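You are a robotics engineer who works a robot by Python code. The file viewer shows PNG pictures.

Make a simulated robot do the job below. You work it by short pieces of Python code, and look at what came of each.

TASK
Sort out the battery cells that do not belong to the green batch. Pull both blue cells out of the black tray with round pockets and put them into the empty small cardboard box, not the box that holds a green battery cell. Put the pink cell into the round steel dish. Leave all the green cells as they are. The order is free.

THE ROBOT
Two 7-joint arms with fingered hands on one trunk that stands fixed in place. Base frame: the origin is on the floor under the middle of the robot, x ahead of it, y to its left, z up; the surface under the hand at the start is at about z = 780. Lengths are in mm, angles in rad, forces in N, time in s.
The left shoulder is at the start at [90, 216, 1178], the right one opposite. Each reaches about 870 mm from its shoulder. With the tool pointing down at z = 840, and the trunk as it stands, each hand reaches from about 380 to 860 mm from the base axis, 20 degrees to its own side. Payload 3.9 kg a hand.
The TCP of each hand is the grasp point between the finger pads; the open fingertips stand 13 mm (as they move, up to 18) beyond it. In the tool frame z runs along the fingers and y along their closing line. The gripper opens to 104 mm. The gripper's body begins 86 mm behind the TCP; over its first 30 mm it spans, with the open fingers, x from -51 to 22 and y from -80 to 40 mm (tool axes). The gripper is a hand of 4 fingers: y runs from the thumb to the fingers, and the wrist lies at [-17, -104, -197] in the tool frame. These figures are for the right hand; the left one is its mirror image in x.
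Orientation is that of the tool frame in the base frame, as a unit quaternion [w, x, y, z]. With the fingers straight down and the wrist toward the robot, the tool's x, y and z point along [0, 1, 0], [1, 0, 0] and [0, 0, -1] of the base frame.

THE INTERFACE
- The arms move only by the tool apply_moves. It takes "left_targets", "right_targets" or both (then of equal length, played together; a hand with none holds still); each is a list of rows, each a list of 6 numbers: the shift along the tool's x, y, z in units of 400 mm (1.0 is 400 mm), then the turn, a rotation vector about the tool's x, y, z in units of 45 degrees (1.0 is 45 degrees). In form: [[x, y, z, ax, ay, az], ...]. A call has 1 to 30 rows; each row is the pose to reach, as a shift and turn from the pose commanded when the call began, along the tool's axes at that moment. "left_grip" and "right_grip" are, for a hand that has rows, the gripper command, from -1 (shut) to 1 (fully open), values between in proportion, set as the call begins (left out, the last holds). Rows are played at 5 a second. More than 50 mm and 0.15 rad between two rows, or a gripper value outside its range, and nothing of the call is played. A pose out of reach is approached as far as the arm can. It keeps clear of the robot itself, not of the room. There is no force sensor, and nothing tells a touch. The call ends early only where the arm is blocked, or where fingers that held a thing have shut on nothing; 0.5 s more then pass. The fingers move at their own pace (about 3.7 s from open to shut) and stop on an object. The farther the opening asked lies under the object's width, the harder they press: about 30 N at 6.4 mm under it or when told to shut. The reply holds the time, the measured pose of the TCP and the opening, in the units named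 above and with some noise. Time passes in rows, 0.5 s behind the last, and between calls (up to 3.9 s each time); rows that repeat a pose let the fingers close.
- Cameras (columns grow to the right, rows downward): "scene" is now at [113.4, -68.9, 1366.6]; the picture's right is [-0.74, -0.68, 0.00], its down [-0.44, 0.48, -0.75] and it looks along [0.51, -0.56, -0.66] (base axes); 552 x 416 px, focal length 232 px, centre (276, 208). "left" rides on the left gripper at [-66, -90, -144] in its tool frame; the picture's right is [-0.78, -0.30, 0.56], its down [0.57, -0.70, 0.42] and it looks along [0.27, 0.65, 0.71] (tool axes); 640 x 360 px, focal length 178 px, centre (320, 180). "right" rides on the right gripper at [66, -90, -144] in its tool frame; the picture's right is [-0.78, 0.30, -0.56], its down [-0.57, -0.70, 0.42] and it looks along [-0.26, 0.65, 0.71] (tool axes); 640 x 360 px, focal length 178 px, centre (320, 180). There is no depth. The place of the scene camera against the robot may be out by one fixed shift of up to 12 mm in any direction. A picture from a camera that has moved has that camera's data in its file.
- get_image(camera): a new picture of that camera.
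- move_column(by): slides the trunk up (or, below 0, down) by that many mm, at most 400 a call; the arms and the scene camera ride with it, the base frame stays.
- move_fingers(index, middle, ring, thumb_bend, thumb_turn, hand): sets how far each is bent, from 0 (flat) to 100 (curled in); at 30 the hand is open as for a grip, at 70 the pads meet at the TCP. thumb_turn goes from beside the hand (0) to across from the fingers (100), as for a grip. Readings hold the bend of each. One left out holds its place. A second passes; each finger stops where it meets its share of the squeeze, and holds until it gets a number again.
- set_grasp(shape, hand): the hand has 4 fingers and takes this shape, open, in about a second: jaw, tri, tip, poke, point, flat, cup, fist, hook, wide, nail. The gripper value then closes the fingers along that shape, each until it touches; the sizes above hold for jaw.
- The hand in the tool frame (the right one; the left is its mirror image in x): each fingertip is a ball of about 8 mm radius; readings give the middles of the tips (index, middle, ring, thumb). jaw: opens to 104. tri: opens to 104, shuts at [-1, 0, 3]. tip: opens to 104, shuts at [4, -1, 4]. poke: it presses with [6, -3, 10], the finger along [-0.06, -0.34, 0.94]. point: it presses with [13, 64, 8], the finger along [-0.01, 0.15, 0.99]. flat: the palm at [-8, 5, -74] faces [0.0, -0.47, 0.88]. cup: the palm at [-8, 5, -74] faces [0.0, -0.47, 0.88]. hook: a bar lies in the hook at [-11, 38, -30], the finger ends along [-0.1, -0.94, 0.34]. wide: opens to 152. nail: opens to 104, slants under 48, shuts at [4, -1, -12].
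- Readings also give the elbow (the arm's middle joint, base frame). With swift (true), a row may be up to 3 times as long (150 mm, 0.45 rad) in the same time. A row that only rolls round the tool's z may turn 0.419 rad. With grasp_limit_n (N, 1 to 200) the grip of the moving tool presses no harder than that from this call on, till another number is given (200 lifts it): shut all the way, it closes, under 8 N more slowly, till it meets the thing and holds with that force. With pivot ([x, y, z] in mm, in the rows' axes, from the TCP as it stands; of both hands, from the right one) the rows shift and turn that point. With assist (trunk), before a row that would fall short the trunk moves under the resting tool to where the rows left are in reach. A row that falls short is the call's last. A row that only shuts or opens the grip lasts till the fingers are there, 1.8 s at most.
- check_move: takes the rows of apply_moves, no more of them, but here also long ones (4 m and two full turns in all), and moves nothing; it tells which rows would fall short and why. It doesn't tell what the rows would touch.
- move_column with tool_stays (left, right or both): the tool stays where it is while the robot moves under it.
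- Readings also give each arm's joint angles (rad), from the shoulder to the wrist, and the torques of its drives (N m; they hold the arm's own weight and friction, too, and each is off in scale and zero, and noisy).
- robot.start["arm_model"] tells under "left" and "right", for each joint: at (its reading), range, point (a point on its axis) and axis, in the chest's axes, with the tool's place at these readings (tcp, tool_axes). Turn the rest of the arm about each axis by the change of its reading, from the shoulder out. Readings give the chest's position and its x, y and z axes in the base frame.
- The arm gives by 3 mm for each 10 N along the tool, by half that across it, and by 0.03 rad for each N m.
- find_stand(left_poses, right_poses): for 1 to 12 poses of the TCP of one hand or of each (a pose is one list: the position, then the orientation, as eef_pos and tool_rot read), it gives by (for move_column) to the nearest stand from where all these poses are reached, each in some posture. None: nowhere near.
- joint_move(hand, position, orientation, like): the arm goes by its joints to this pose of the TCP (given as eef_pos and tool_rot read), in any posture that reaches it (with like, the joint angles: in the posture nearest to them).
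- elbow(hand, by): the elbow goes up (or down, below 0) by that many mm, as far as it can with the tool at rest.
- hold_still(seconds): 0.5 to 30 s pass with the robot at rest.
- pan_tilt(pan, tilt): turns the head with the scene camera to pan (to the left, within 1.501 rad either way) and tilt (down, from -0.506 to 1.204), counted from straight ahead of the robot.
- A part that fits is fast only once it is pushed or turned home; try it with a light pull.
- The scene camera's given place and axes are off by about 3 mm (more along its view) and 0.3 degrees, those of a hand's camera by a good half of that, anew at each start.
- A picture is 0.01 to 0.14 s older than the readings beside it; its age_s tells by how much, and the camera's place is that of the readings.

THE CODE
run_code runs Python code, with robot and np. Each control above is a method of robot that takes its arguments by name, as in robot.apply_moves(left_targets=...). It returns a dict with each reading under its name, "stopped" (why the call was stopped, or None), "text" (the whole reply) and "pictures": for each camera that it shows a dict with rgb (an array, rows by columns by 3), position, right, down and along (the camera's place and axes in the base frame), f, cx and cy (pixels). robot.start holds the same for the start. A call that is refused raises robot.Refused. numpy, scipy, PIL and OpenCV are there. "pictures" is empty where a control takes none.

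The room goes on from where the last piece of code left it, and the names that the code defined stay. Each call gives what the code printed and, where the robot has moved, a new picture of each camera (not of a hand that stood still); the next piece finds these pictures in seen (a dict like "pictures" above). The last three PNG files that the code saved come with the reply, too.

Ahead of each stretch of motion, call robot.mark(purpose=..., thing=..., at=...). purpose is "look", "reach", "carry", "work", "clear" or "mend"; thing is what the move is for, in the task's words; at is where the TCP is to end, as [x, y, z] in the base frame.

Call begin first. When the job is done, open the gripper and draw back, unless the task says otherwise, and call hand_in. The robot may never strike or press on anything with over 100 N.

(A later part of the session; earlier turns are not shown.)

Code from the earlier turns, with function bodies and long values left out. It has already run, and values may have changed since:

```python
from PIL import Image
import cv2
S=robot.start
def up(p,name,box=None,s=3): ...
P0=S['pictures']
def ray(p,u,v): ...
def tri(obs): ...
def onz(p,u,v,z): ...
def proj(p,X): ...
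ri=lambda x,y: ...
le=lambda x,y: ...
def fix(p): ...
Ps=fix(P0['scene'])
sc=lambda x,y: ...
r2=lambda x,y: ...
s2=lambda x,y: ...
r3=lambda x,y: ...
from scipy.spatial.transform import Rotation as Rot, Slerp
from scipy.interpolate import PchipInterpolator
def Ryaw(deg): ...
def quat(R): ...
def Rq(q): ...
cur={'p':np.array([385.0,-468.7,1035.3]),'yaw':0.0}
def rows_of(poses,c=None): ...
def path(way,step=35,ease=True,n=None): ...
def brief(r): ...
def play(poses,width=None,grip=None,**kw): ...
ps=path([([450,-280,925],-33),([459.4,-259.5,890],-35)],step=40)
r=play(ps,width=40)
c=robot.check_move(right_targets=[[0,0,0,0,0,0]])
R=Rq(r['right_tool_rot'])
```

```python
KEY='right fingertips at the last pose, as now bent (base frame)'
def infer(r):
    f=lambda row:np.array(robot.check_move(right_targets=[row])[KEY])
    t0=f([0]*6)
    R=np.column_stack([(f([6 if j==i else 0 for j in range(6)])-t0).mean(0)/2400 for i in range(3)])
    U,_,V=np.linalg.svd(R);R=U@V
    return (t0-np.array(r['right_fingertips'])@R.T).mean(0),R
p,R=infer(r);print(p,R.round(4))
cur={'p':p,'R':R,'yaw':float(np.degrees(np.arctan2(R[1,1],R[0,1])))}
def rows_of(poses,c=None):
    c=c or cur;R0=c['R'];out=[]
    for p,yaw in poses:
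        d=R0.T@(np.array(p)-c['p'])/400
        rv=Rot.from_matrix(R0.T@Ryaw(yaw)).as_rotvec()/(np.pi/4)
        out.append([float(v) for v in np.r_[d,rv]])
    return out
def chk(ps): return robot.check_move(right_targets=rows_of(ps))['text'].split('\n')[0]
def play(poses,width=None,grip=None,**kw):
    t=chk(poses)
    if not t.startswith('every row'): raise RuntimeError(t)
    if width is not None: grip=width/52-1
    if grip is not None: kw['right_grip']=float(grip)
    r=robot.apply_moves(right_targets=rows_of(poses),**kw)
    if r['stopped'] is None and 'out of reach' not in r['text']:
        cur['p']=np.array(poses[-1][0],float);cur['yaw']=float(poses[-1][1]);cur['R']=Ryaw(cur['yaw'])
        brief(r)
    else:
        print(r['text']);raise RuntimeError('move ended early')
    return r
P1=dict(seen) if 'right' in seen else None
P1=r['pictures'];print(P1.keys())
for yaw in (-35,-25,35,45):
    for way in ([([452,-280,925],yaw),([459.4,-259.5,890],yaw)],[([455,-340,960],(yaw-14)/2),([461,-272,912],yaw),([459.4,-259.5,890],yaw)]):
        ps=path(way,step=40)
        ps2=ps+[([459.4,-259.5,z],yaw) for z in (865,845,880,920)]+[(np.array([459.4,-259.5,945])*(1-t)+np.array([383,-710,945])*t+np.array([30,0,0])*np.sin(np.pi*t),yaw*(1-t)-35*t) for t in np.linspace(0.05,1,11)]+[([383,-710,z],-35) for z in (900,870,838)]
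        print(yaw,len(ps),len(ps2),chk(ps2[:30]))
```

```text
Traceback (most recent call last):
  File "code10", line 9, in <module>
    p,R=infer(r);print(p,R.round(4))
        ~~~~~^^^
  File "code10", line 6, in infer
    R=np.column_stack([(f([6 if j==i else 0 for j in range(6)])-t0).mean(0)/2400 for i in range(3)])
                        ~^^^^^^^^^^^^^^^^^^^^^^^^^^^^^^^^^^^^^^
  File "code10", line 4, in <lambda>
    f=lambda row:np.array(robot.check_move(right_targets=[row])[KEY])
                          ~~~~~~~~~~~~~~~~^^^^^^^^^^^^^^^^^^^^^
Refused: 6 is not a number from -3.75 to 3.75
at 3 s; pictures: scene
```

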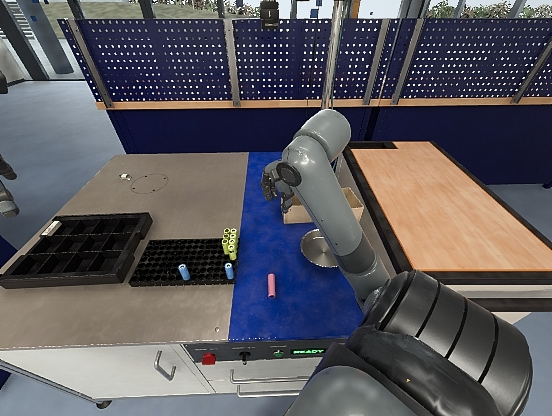

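```python
def infer(r):
    f=lambda row:np.array(robot.check_move(right_targets=[row])[KEY])
    t0=f([0]*6)
    R=np.column_stack([(f([3 if j==i else 0 for j in range(6)])-t0).mean(0)/1200 for i in range(3)])
    U,_,V=np.linalg.svd(R);R=U@V
    return (t0-np.array(r['right_fingertips'])@R.T).mean(0),R
p,R=infer(r);print(p,R.round(4))
cur={'p':p,'R':R,'yaw':float(np.degrees(np.arctan2(R[1,1],R[0,1])))}
def rows_of(poses,c=None):
    c=c or cur;R0=c['R'];out=[]
    for p,yaw in poses:
        d=R0.T@(np.array(p)-c['p'])/400
        rv=Rot.from_matrix(R0.T@Ryaw(yaw)).as_rotvec()/(np.pi/4)
        out.append([float(v) for v in np.r_[d,rv]])
    return out
def chk(ps): return robot.check_move(right_targets=rows_of(ps))['text'].split('\n')[0]
def play(poses,width=None,grip=None,**kw):
    global r
    t=chk(poses)
    if not t.startswith('every row'): raise RuntimeError(t)
    if width is not None: grip=width/52-1
    if grip is not None: kw['right_grip']=float(grip)
    r=robot.apply_moves(right_targets=rows_of(poses),**kw)
    if r['stopped'] is None and 'out of reach' not in r['text']:
        cur['p']=np.array(poses[-1][0],float);cur['yaw']=float(poses[-1][1]);cur['R']=Ryaw(cur['yaw'])
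        brief(r)
    else:
        print(r['text']);raise RuntimeError('move ended early')
    return r
P1=robot.get_image(camera='right')['pictures'];print(P1.keys())
for yaw in (-35,-25,35,45):
    for way in ([([452,-280,925],yaw),([459.4,-259.5,890],yaw)],[([455,-340,960],(yaw-14)/2),([461,-272,912],yaw),([459.4,-259.5,890],yaw)]):
        ps=path(way,step=40)
        ps2=ps+[([459.4,-259.5,z],yaw) for z in (865,845,880,920)]+[(np.array([459.4,-259.5,945])*(1-t)+np.array([383,-710,945])*t+np.array([30,0,0])*np.sin(np.pi*t),yaw*(1-t)-35*t) for t in np.linspace(0.05,1,11)]+[([383,-710,z],-35) for z in (900,870,838)]
        print(yaw,len(ps),len(ps2),chk(ps2[:30]))
```

```text
[ 408.23228735 -398.37820644 1014.06613825] [[ 2.415e-01  9.704e-01 -3.200e-03]
 [ 9.704e-01 -2.415e-01  9.000e-04]
 [ 1.000e-04 -3.300e-03 -1.000e+00]]
dict_keys(['right'])
-35 7 25 right hand would fall short: row 1, 2, 3 (row 1: joint 4, 6 at its end (1 is at the shoulder); short by 6.0 mm and 0.017 rad; another posture of the arm reaches the last pose; with assist the robot looks for a place from which the rows are in reach)
-35 7 25 every row is in reach
-25 7 25 right hand would fall short: row 2, 3 (row 2: joint 4, 6 at its end (1 is at the shoulder); short by 36.0 mm and 0.07 rad; another posture of the arm reaches the last pose; with assist the robot looks for a place from which the rows are in reach)
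-25 7 25 every row is in reach
35 8 26 every row is in reach
35 8 26 every row is in reach
45 10 28 every row is in reach
45 9 27 every row is in reach
at 3 s; pictures: scene
```

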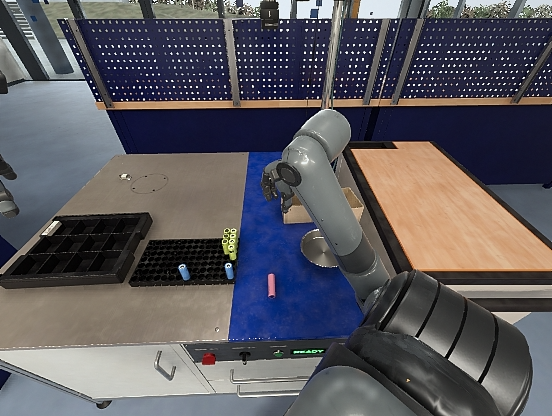

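```python
robot.mark(purpose='reach',thing='blue cell at the tray corner',at=[459.4,-259.5,844])
ps=path([([455,-340,960],-24.5),([461,-272,908],-35),([459.4,-259.5,882],-35)],step=38)
r=play(ps)
P2={k:robot.get_image(camera=k)['pictures'][k] for k in ('right','left','scene')}
up(P2['right'],'a.png',(140,60,440,300),4)
up(P2['left'],'b.png',(440,140,640,360),5)
```

```text
t 5.6 stopped None
  right_eef_pos [459.3, -258.4, 882.7]
  right_tool_rot [-0.002, 0.887, 0.463, -0.002]
  right_width 38.8
  right_bend [55.0, 55.0, 95.0, 55.0, 100.0]
  right_fingertips [[9.0, 27.8, 4.1], [-11.5, 27.2, 4.0], [-30.2, -7.2, -54.3], [1.1, -29.0, 3.0]]
  right_joint angles [0.026, 0.527, -0.374, 2.354, -0.073, -1.857, 1.079]
  right_joint torques [6.47, 4.33, 3.0, 6.7, -1.0, 0.6, 0.01]
  right_elbow [105.4, -357.6, 900.6]
  chest position [-1.5, -0.2, 1154.8]
at 6 s; pictures: scene, right, a.png, b.png
```

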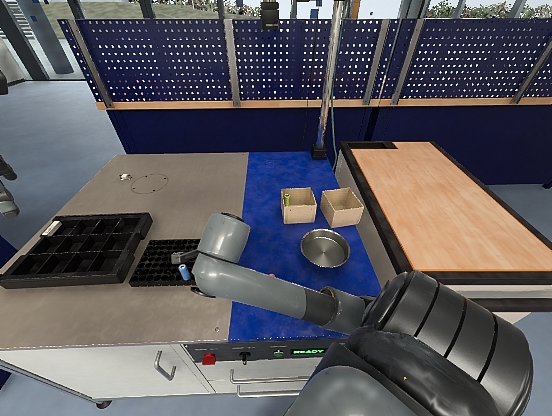

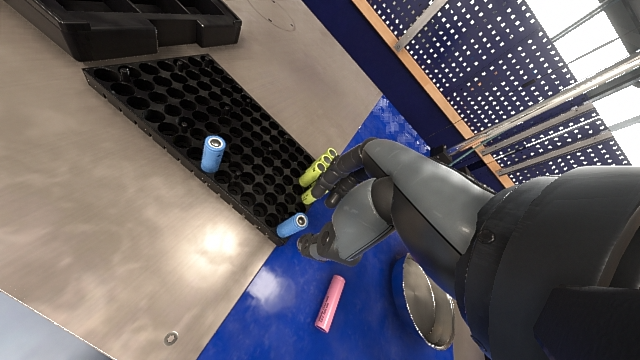

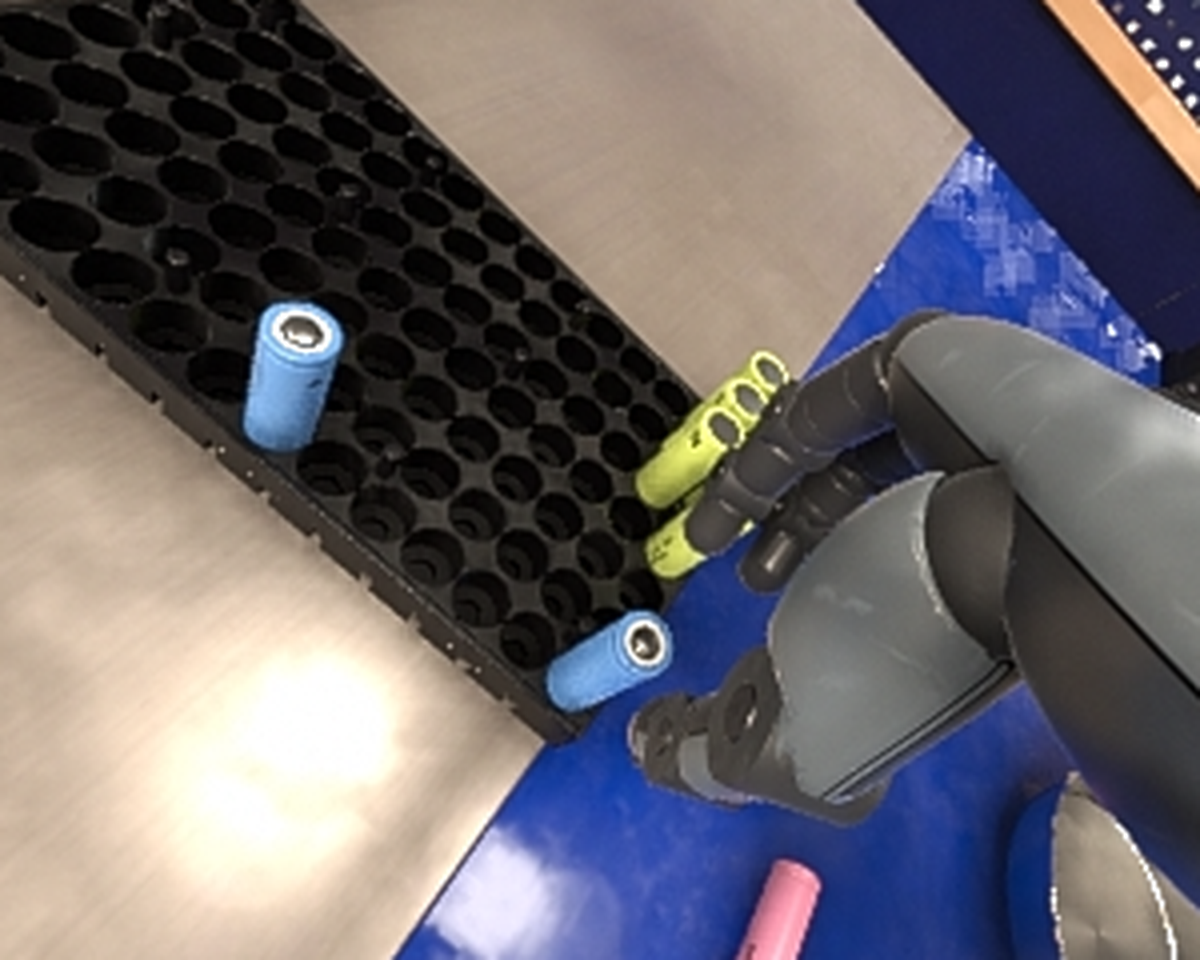

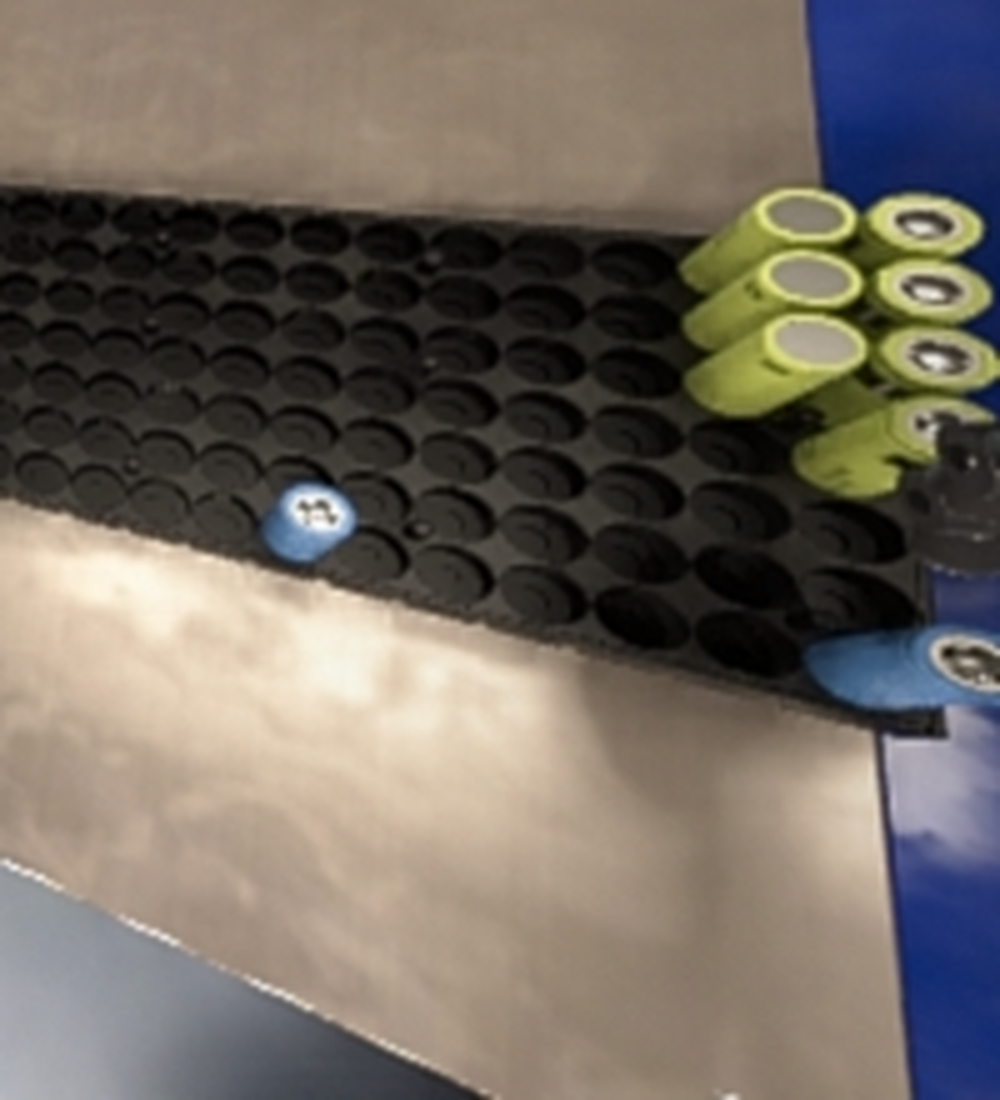

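```python
q2=lambda x,y:(P2['right'],140+x/4,60+y/4)
print('b2',tri([ri(307,420),le(1170,660),q2(646,641)]),tri([ri(307,420),q2(646,641)]))
print('b1',tri([ri(278,203),le(517,512),q2(301,331)]),tri([ri(278,203),q2(301,331)]))
print('g3',tri([ri(514,394),le(1014,343),q2(724,427)]))
print('screw',tri([(P2['right'],171.5,338.5),(P0['right'],65.5,156),(P1['right'],56,229.5)]))
def overlay(p,pts,name,box,s,lines=[]):
    im=Image.fromarray(np.array(p['rgb']).astype(np.uint8)).crop(box);im=np.array(im.resize((im.width*s,im.height*s),Image.LANCZOS))
    f=lambda X:tuple(int(v) for v in (proj(p,X)-box[:2])*s)
    for X in pts: cv2.circle(im,f(X),4,(255,0,0),-1)
    for L in lines:
        for a,b in zip(L[:-1],L[1:]): cv2.line(im,f(a),f(b),(0,255,0),1)
    Image.fromarray(im).save(name)
def tips(r): return np.array(r['right_fingertips'])@Rq(r['right_tool_rot']).T+r['right_eef_pos']
def circ(c,rad): return [np.array(c)+[rad*np.cos(a),rad*np.sin(a),0] for a in np.linspace(0,2*np.pi,30)]
overlay(P2['right'],tips(r),'a.png',(260,150,380,350),6,[circ([459.4,-259.5,854],9.2),circ([459.4,-259.5,802],9.2)])
BX=[[366,-633,860],[305,-721,860],[401,-787,860],[461,-698,860],[366,-633,860]]
overlay(fix(P2['scene']),[],'b.png',(290,170,380,280),10,[BX,circ([320,-515,818],75)])
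overlay(P1['right'],[],'c.png',(250,240,430,360),7,[BX,circ([320,-515,818],75)])
```

```text
b2 (array([ 459.2, -259.4,  853.5]), [0.7, 0.2, 0.5]) (array([ 459.4, -259.4,  853.3]), [0.6, 0.6])
b1 (array([ 546.4, -173.4,  851.7]), [0.6, 0.1, 0.5]) (array([ 546.8, -173.3,  851.3]), [0.5, 0.5])
g3 (array([ 533.2, -305.7,  853.6]), [0.2, 0.7, 0.6])
screw (array([ 380. , -151.4,  785.8]), [0.8, 1.1, 0.5])
at 6 s; pictures: a.png, b.png, c.png
```

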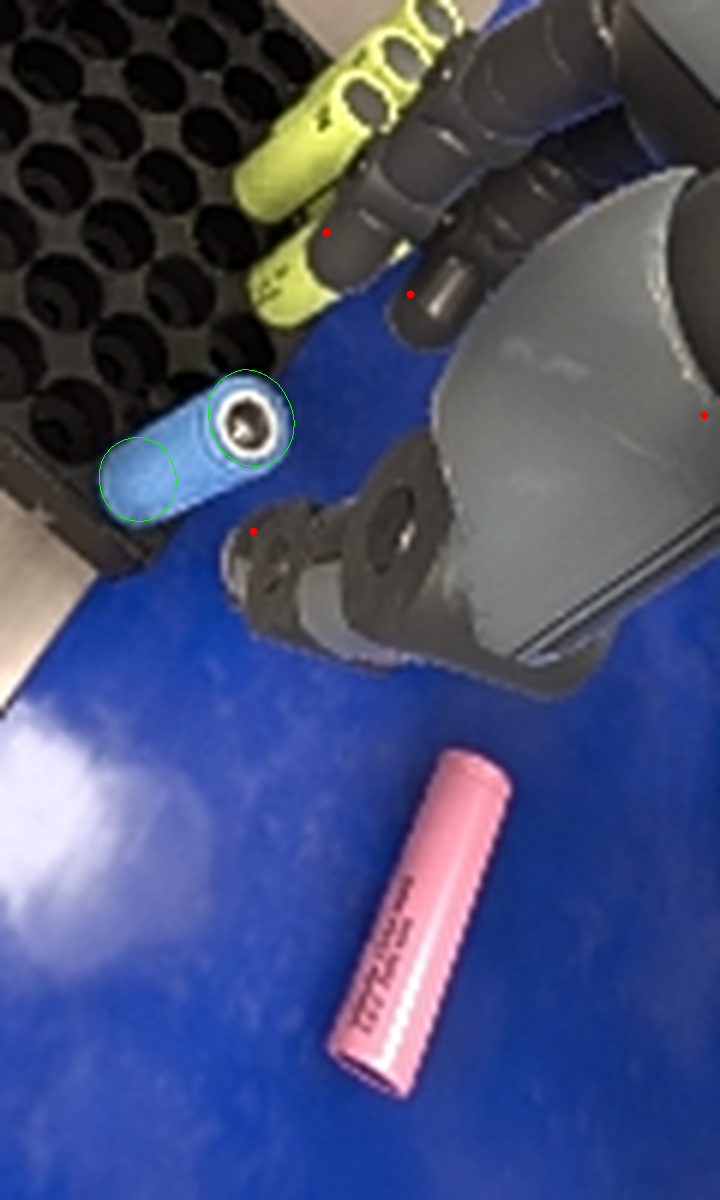

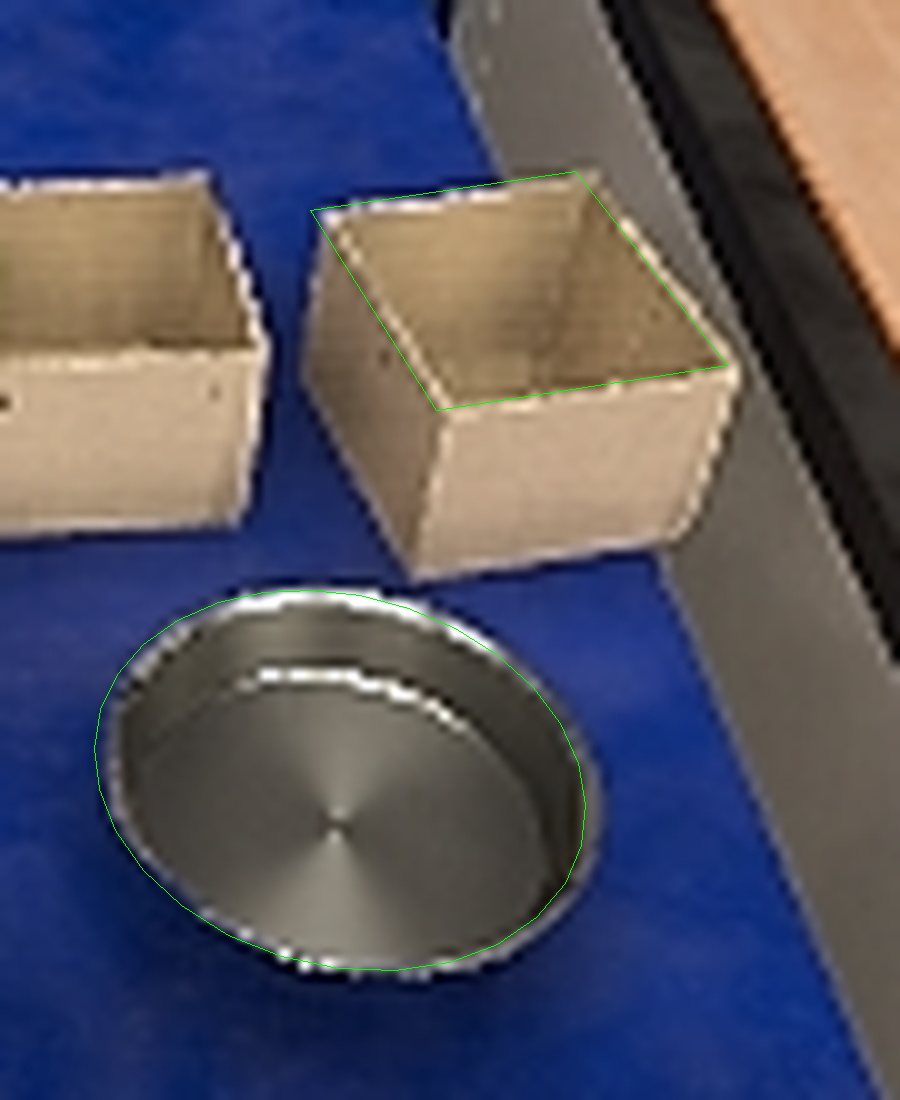

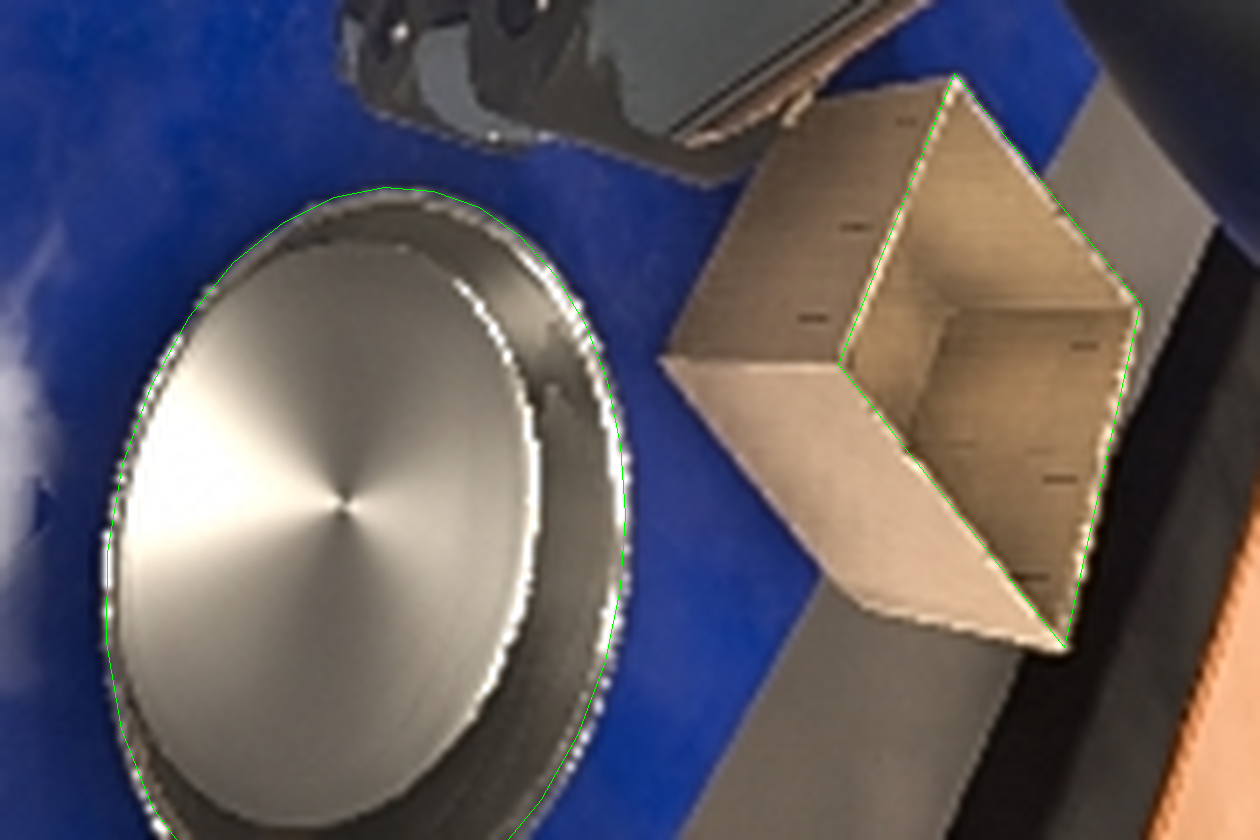

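```python
tl=np.array(S['left_fingertips'])@Rq(S['left_tool_rot']).T+S['left_eef_pos']
def ball(p,c,rad=8):
    d=np.array(c)-p['position'];d/=np.linalg.norm(d);a=np.cross(d,p['down']);a/=np.linalg.norm(a);b=np.cross(d,a)
    return [c+rad*(a*np.cos(t)+b*np.sin(t)) for t in np.linspace(0,2*np.pi,30)]
def bright(p,g=0.6):
    q=dict(p);q['rgb']=255*(np.array(p['rgb'])/255.)**g;return q
overlay(bright(P0['left']),tl,'a.png',(260,130,380,310),6,[ball(P0['left'],c) for c in tl])
overlay(bright(P0['right']),tips(S),'b.png',(260,130,380,310),6,[ball(P0['right'],c) for c in tips(S)])
overlay(bright(Ps),tips(S),'c.png',(270,130,350,210),10,[ball(Ps,c) for c in tips(S)])
```

```text
at 6 s; pictures: a.png, b.png, c.png
```

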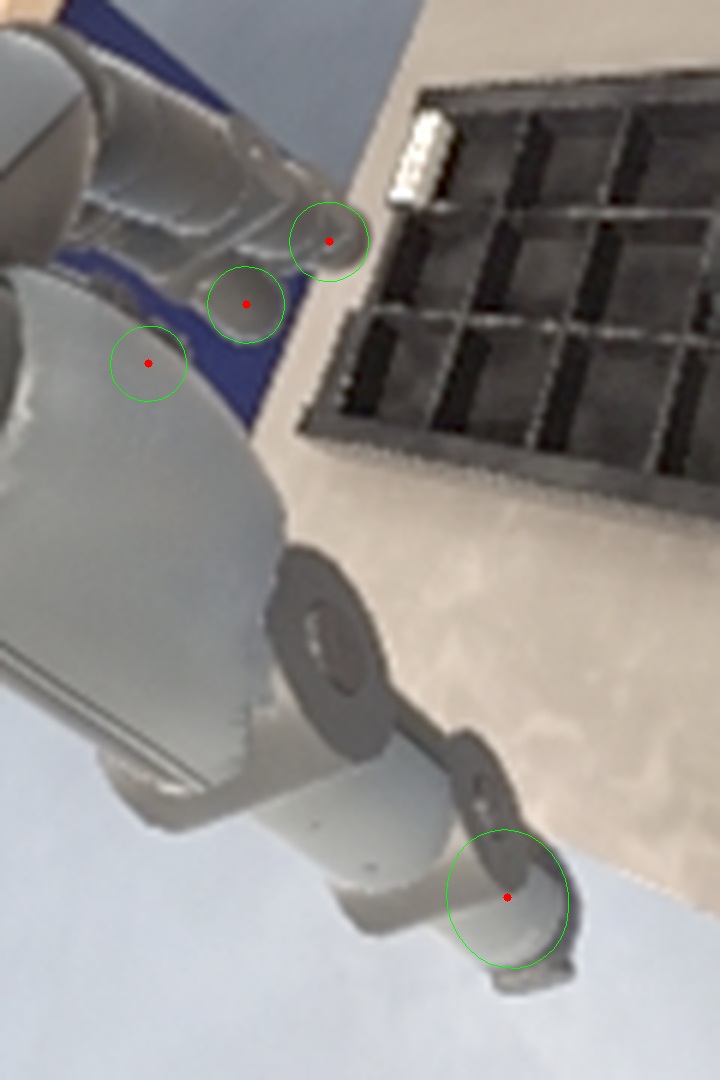

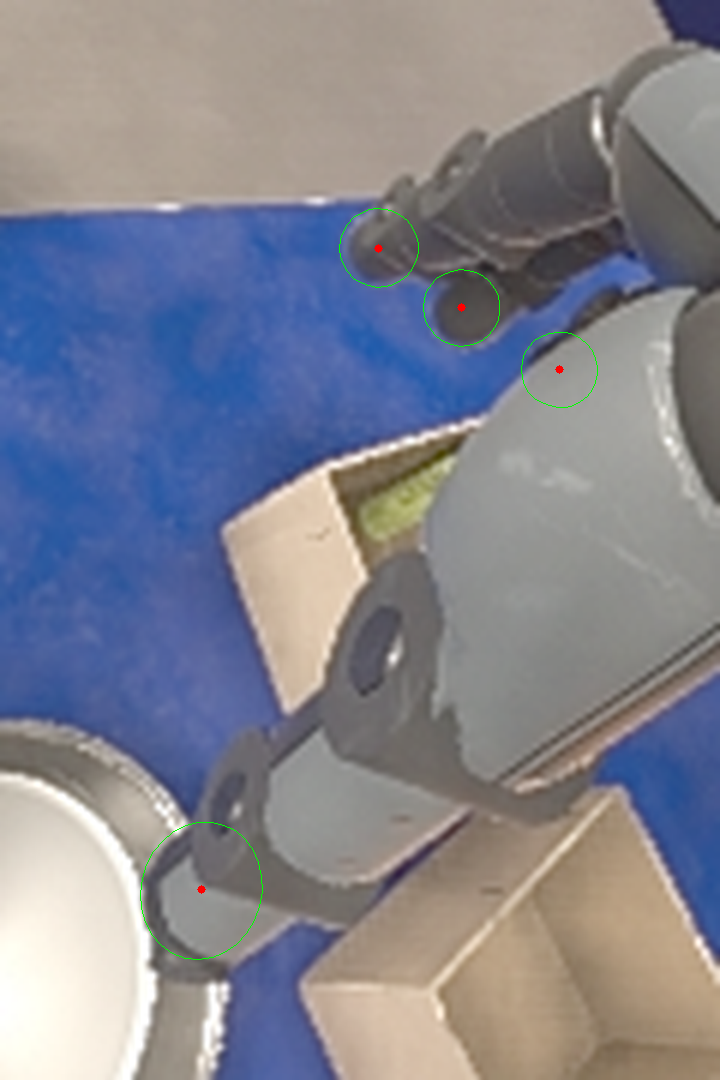

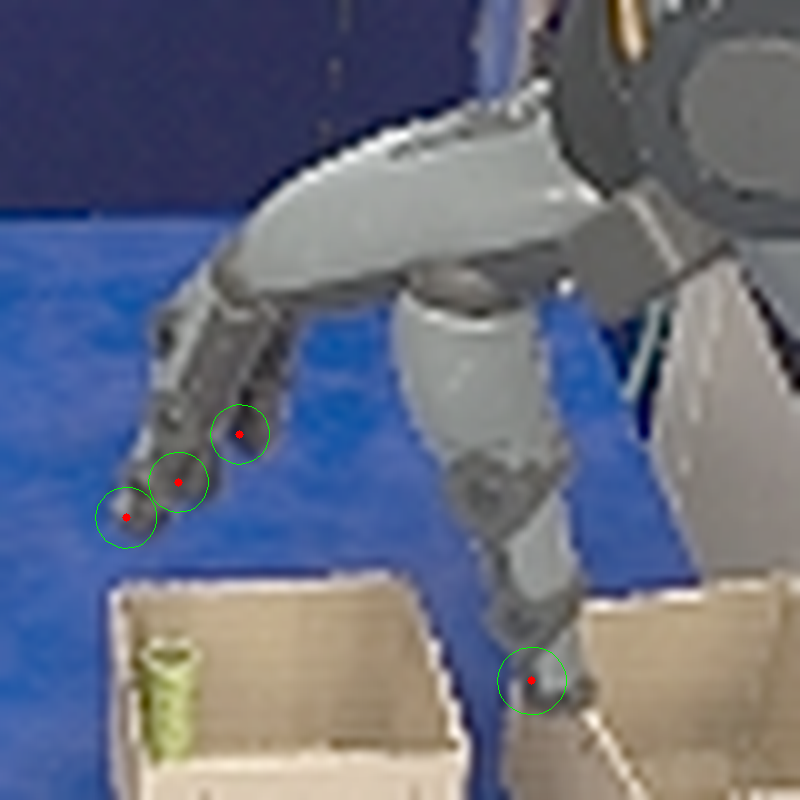

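```python
def camR(p): return np.column_stack([p['right'],p['down'],p['along']])
R_s=Rq(S['right_tool_rot']);Rtc=R_s.T@camR(P0['right']);ptc=R_s.T@(P0['right']['position']-S['right_eef_pos']);print(ptc)
def toolpose(p):
    R=camR(p)@Rtc.T;return p['position']-R@ptc,R
for p in (P1['right'],P2['right'],seen.get('right',P2['right']),robot.get_image(camera='right')['pictures']['right']):
    t,R=toolpose(p);print(t.round(1),np.degrees(Rot.from_matrix(R@Ryaw(-35).T).as_rotvec()).round(2))
print(infer(r))
```

```text
[  66.2  -91.1 -145.4]
[ 410.5 -397.8 1016. ] [ 0.36  0.27 20.99]
[ 456.  -261.   882.5] [-0.02  0.24  0.02]
[ 456.  -261.   882.5] [-0.02  0.24  0.02]
[ 456.  -261.   882.5] [-0.02  0.24  0.02]
(array([ 459.68199682, -259.58294593,  881.95      ]), array([[ 0.57364413,  0.81910464,  0.        ],
       [ 0.81910464, -0.57364413,  0.        ],
       [ 0.        ,  0.        , -1.        ]]))
at 6 s; pictures: scene
```

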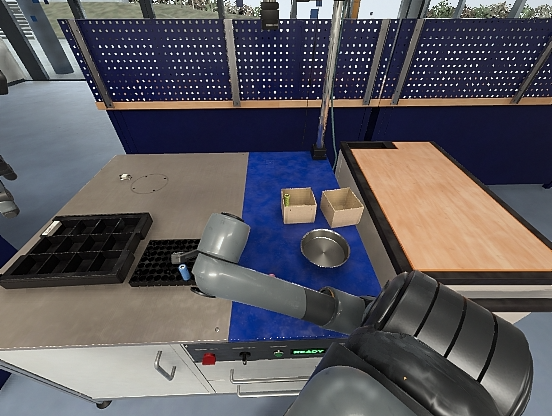

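```python
r=robot.hold_still(seconds=0.5);brief(r)
def snap(k='right'): return robot.get_image(camera=k)['pictures'][k]
p=snap();t,R=toolpose(p);print(t.round(1),np.degrees(Rot.from_matrix(R@Ryaw(-35).T).as_rotvec()).round(2))
```

```text
t 6.1 stopped None
  right_eef_pos [459.3, -258.5, 882.8]
  right_tool_rot [-0.002, 0.887, 0.463, -0.002]
  right_width 38.8
  right_bend [55.0, 55.0, 95.0, 55.0, 100.0]
  right_fingertips [[9.0, 27.8, 4.1], [-11.5, 27.2, 4.0], [-30.2, -7.2, -54.3], [1.1, -29.0, 3.0]]
  right_joint angles [0.026, 0.527, -0.374, 2.354, -0.073, -1.857, 1.079]
  right_joint torques [7.18, 4.23, 2.69, 6.37, -1.01, 0.47, 0.03]
  right_elbow [105.4, -357.6, 900.6]
  chest position [-1.5, -0.2, 1154.8]
[ 455.9 -261.1  882.6] [-0.03  0.23  0.03]
at 6 s; pictures: scene
```

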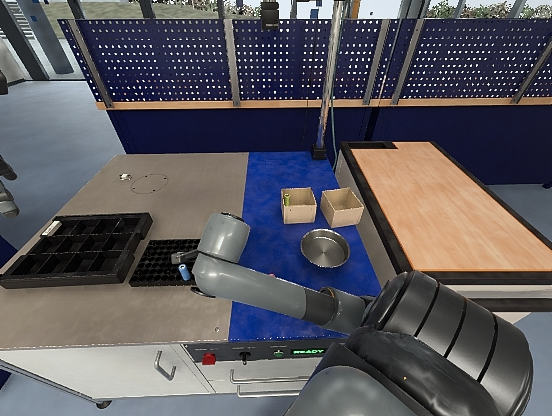

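```python
robot.mark(purpose='reach',thing='blue cell at the tray corner',at=[463.7,-258,843])
r=play([([462.5,-258.4,874],-35),([463.7,-258,860],-35),([463.7,-258,848],-35),([463.7,-258,843],-35)])
P3=snap();t,R=toolpose(P3);print(t.round(1),R.T@(np.array([459.3,-259.4,853.5])-t))
up(bright(P3,0.8),'a.png',(250,140,400,290),7)
```

```text
t 7.3 stopped None
  right_eef_pos [464.1, -258.6, 843.5]
  right_tool_rot [-0.001, 0.887, 0.463, -0.002]
  right_width 38.8
  right_bend [55.0, 55.0, 95.0, 55.0, 100.0]
  right_fingertips [[9.0, 27.8, 4.1], [-11.5, 27.2, 4.0], [-30.2, -7.2, -54.3], [1.1, -29.0, 3.0]]
  right_joint angles [-0.031, 0.525, -0.408, 2.283, -0.117, -1.738, 1.112]
  right_joint torques [6.06, 3.01, 2.63, 6.97, -1.16, 0.54, 0.08]
  right_elbow [87.3, -356.5, 897.3]
  chest position [-1.5, -0.3, 1154.8]
[ 463.  -258.8  843. ] [ -2.63754379  -2.75340328 -10.45905754]
at 7 s; pictures: scene, right, a.png
```

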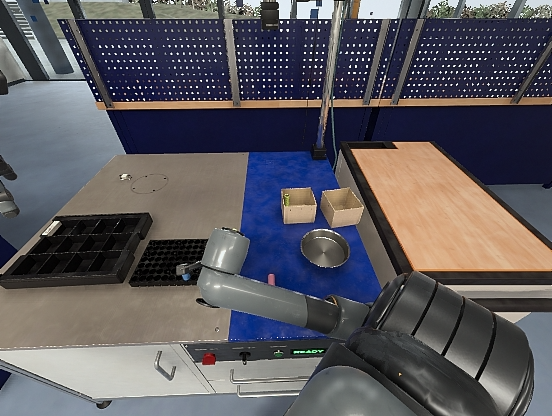

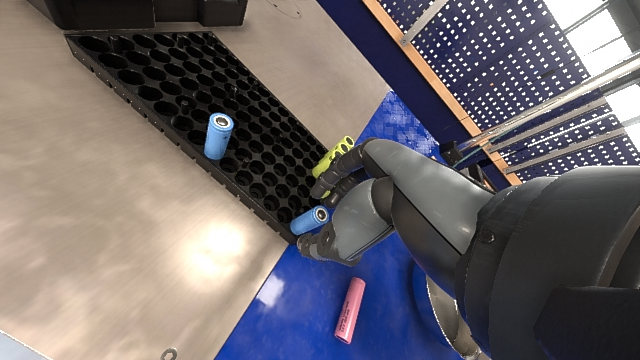

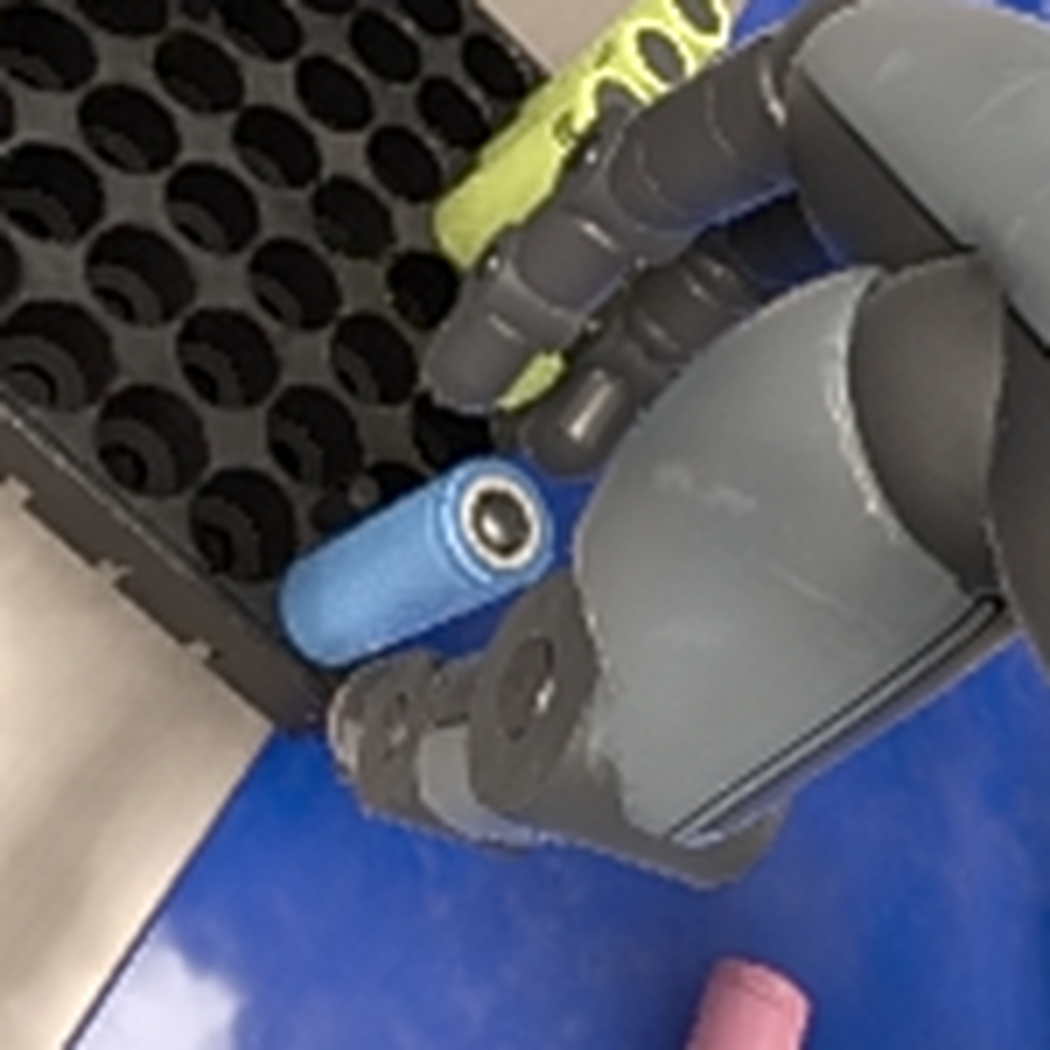

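```python
robot.mark(purpose='reach',thing='blue cell at the tray corner',at=[461.2,-258.2,842.5])
r=play([([461.2,-258.2,842.5],-35)]*5,grip=-1,grasp_limit_n=15)
P4=snap();t,R=toolpose(P4);print(t.round(1),R.T@(np.array([459.3,-259.4,853.5])-t))
up(bright(P4,0.8),'a.png',(250,140,400,290),7)
```

```text
t 8.8 stopped None
  right_eef_pos [459.5, -258.8, 843.7]
  right_tool_rot [-0.002, 0.887, 0.463, -0.002]
  right_width 9.7
  right_bend [64.0, 69.0, 95.0, 65.0, 100.0]
  right_fingertips [[7.9, 15.9, 4.3], [-10.4, 9.3, 5.0], [-30.2, -7.2, -54.3], [0.3, -15.6, 2.8]]
  right_joint angles [-0.04, 0.527, -0.41, 2.292, -0.12, -1.737, 1.112]
  right_joint torques [6.11, 3.11, 2.63, 6.85, -1.05, 0.59, 0.06]
  right_elbow [85.5, -357.3, 898.0]
  chest position [-1.6, -0.2, 1154.8]
[ 458.9 -259.6  842.2] [  0.35626791   0.20510651 -11.32662597]
at 9 s; pictures: scene, right, a.png
```

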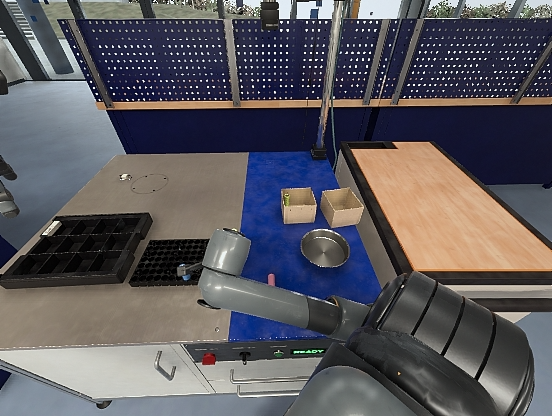

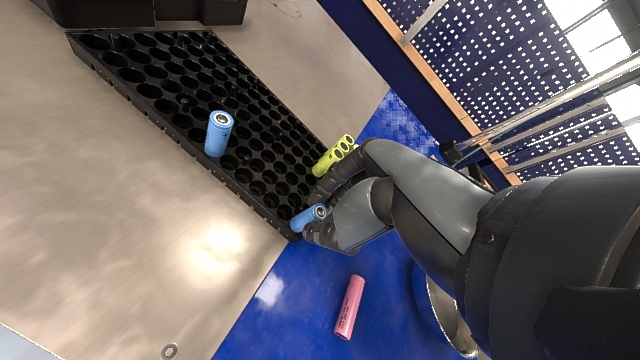

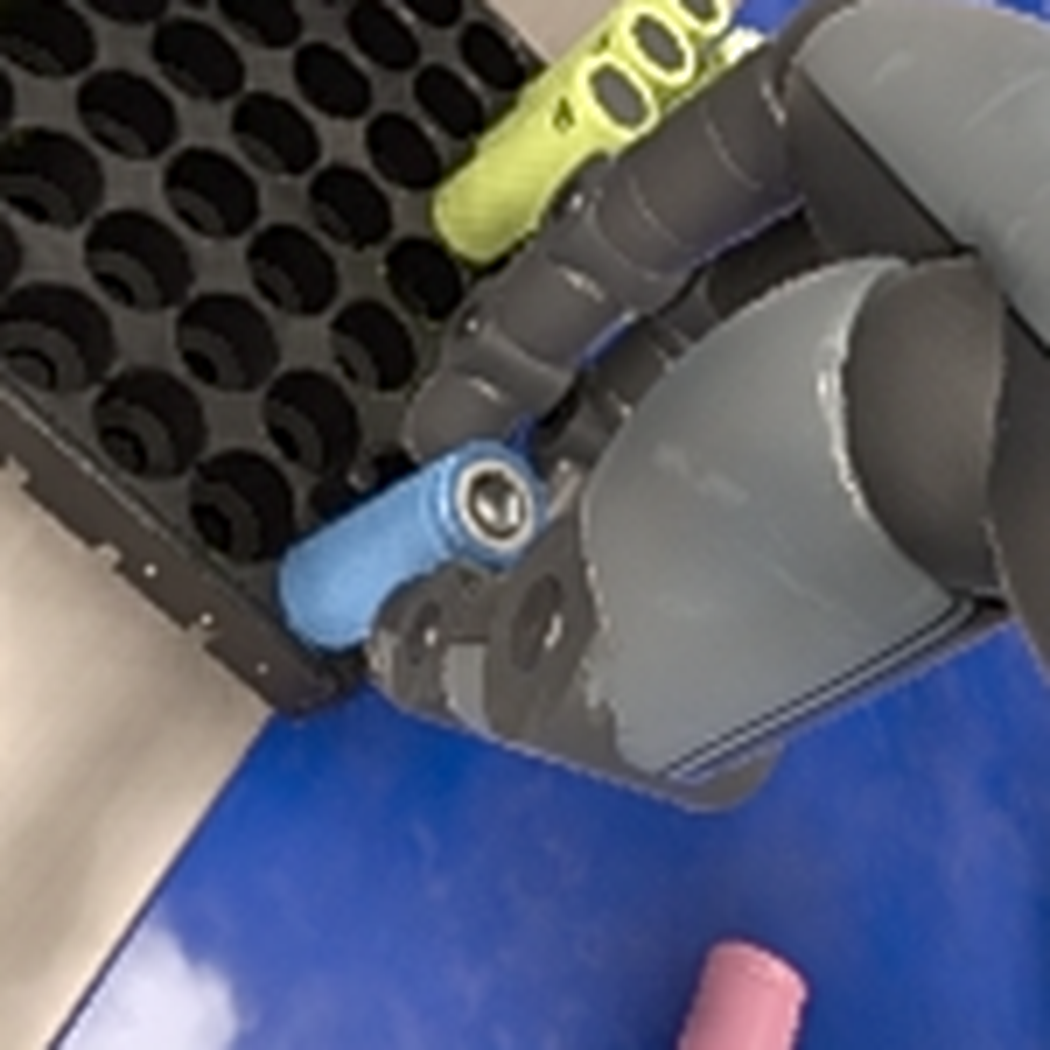

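```python
robot.mark(purpose='work',thing='blue cell at the tray corner',at=[461.2,-258.2,882])
r=play([([461.2,-258.2,z],-35) for z in (846,852,859,868,877,882)])
P5=snap();t,R=toolpose(P5);print(t.round(1))
TR=[[442.4,-259.2,802],[551.1,-368,802],[757.5,-165.2,802],[648.8,-55,802],[442.4,-259.2,802]]
overlay(bright(P5,0.8),[],'a.png',(250,140,400,290),7,[TR])
overlay(snap('left'),[],'b.png',(400,140,640,320),4,[TR])
```

```text
t 10.4 stopped None
  right_eef_pos [462.1, -257.0, 883.6]
  right_tool_rot [-0.001, 0.887, 0.463, -0.002]
  right_width 7.6
  right_bend [63.0, 71.0, 100.0, 67.0, 100.0]
  right_fingertips [[8.0, 16.4, 5.2], [-11.2, 5.5, 3.3], [-29.9, -3.8, -63.6], [-0.4, -11.3, 2.1]]
  right_joint angles [0.037, 0.529, -0.375, 2.346, -0.07, -1.859, 1.082]
  right_joint torques [7.29, 3.14, 2.96, 6.28, -1.03, 0.56, -0.01]
  right_elbow [109.4, -361.3, 897.9]
  chest position [-1.3, -0.2, 1154.7]
[ 460.9 -258.2  882.6]
at 10 s; pictures: scene, right, a.png, b.png
```

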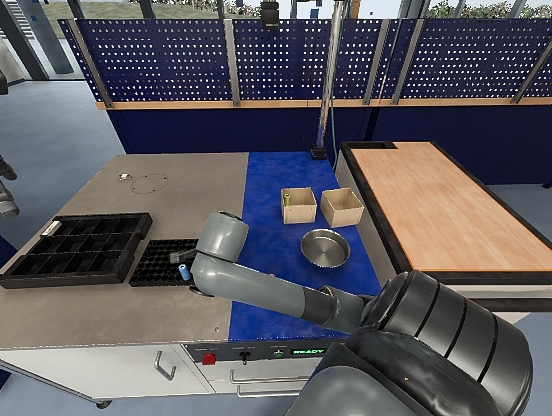

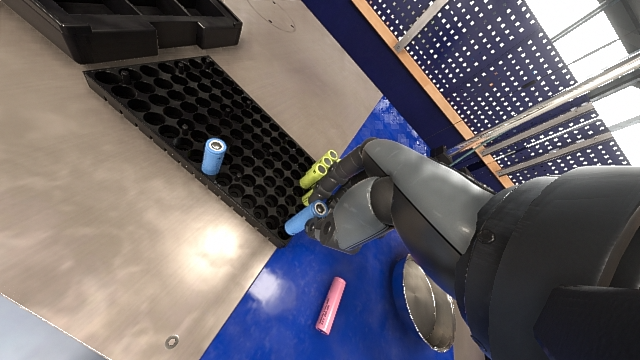

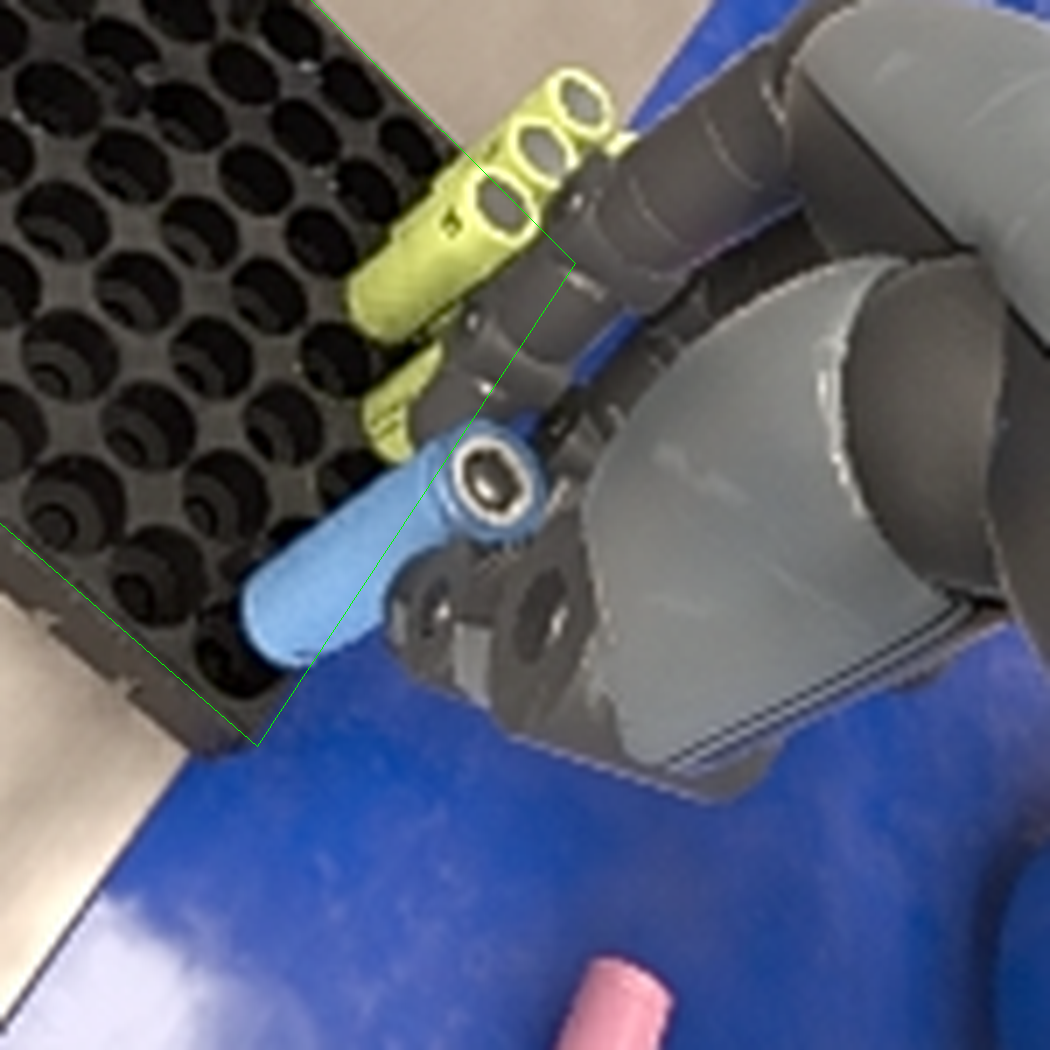

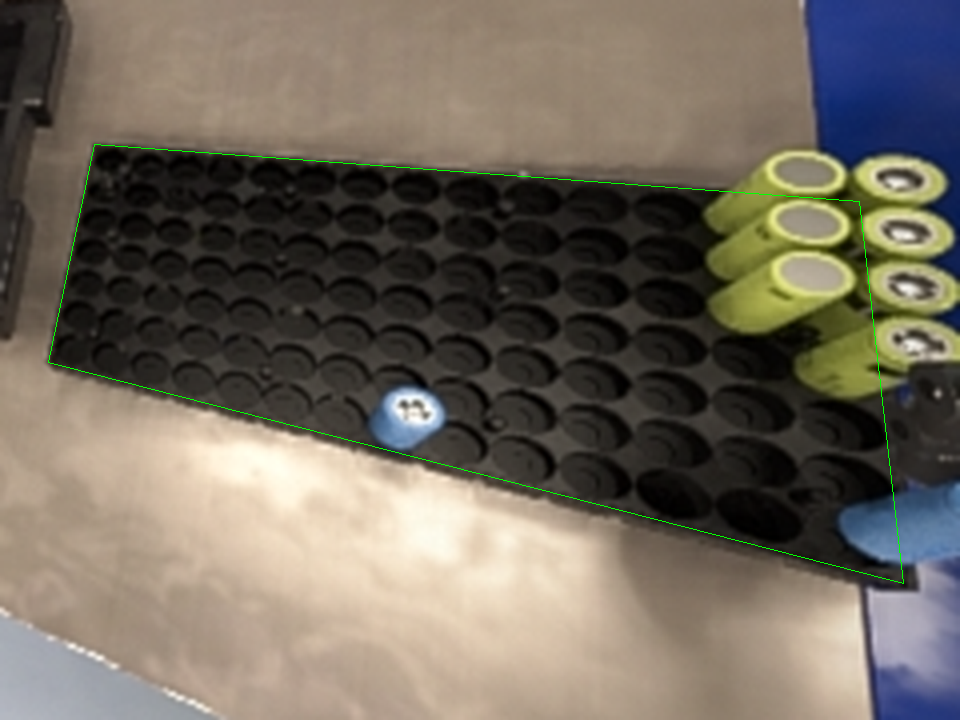

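```python
BC=np.array([383.4,-709.6,0]);ex=Ryaw(-35)[:,0];ey=Ryaw(-35)[:,1]
A1=BC+20*ex+1*ey
robot.mark(purpose='carry',thing='blue cell to the empty cardboard box',at=[float(A1[0]),float(A1[1]),842])
ps=path([([463,-268,915],-35),([462,-330,948],-35),([435,-520,955],-35),(A1+[6,30,948],-35),(A1+[0,0,915],-35)],step=42)
print([(p.round().tolist()) for p,y in ps])
r=play(ps)
P6=snap();t,R=toolpose(P6);print(t.round(1))
overlay(bright(P6,0.8),[],'a.png',(200,130,420,330),5,[BX])
overlay(fix(snap('scene')),[],'b.png',(290,150,380,240),10,[BX])
```

```text
[[462.0, -259.0, 888.0], [463.0, -263.0, 905.0], [463.0, -277.0, 925.0], [462.0, -314.0, 945.0], [461.0, -352.0, 950.0], [457.0, -390.0, 952.0], [451.0, -429.0, 954.0], [444.0, -468.0, 955.0], [437.0, -507.0, 955.0], [430.0, -546.0, 955.0], [420.0, -587.0, 954.0], [411.0, -626.0, 952.0], [403.0, -660.0, 949.0], [398.0, -680.0, 936.0], [396.0, -690.0, 920.0], [396.0, -694.0, 915.0]]
t 14.1 stopped None
  right_eef_pos [396.2, -692.8, 915.7]
  right_tool_rot [-0.002, 0.887, 0.463, -0.002]
  right_width 5.3
  right_bend [62.0, 71.0, 100.0, 68.0, 100.0]
  right_fingertips [[8.0, 16.4, 5.2], [-11.2, 5.5, 3.3], [-30.0, -4.1, -63.2], [0.0, -10.4, 2.1]]
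  right_joint angles [-0.079, 0.75, 0.738, 1.723, 0.621, -1.466, 0.108]
  right_joint torques [4.78, 17.32, 3.82, 6.8, -0.72, 1.0, 0.1]
  right_elbow [69.7, -434.8, 957.4]
  chest position [-1.5, -0.4, 1154.2]
[ 394.1 -694.3  914.7]
at 14 s; pictures: scene, right, a.png, b.png
```

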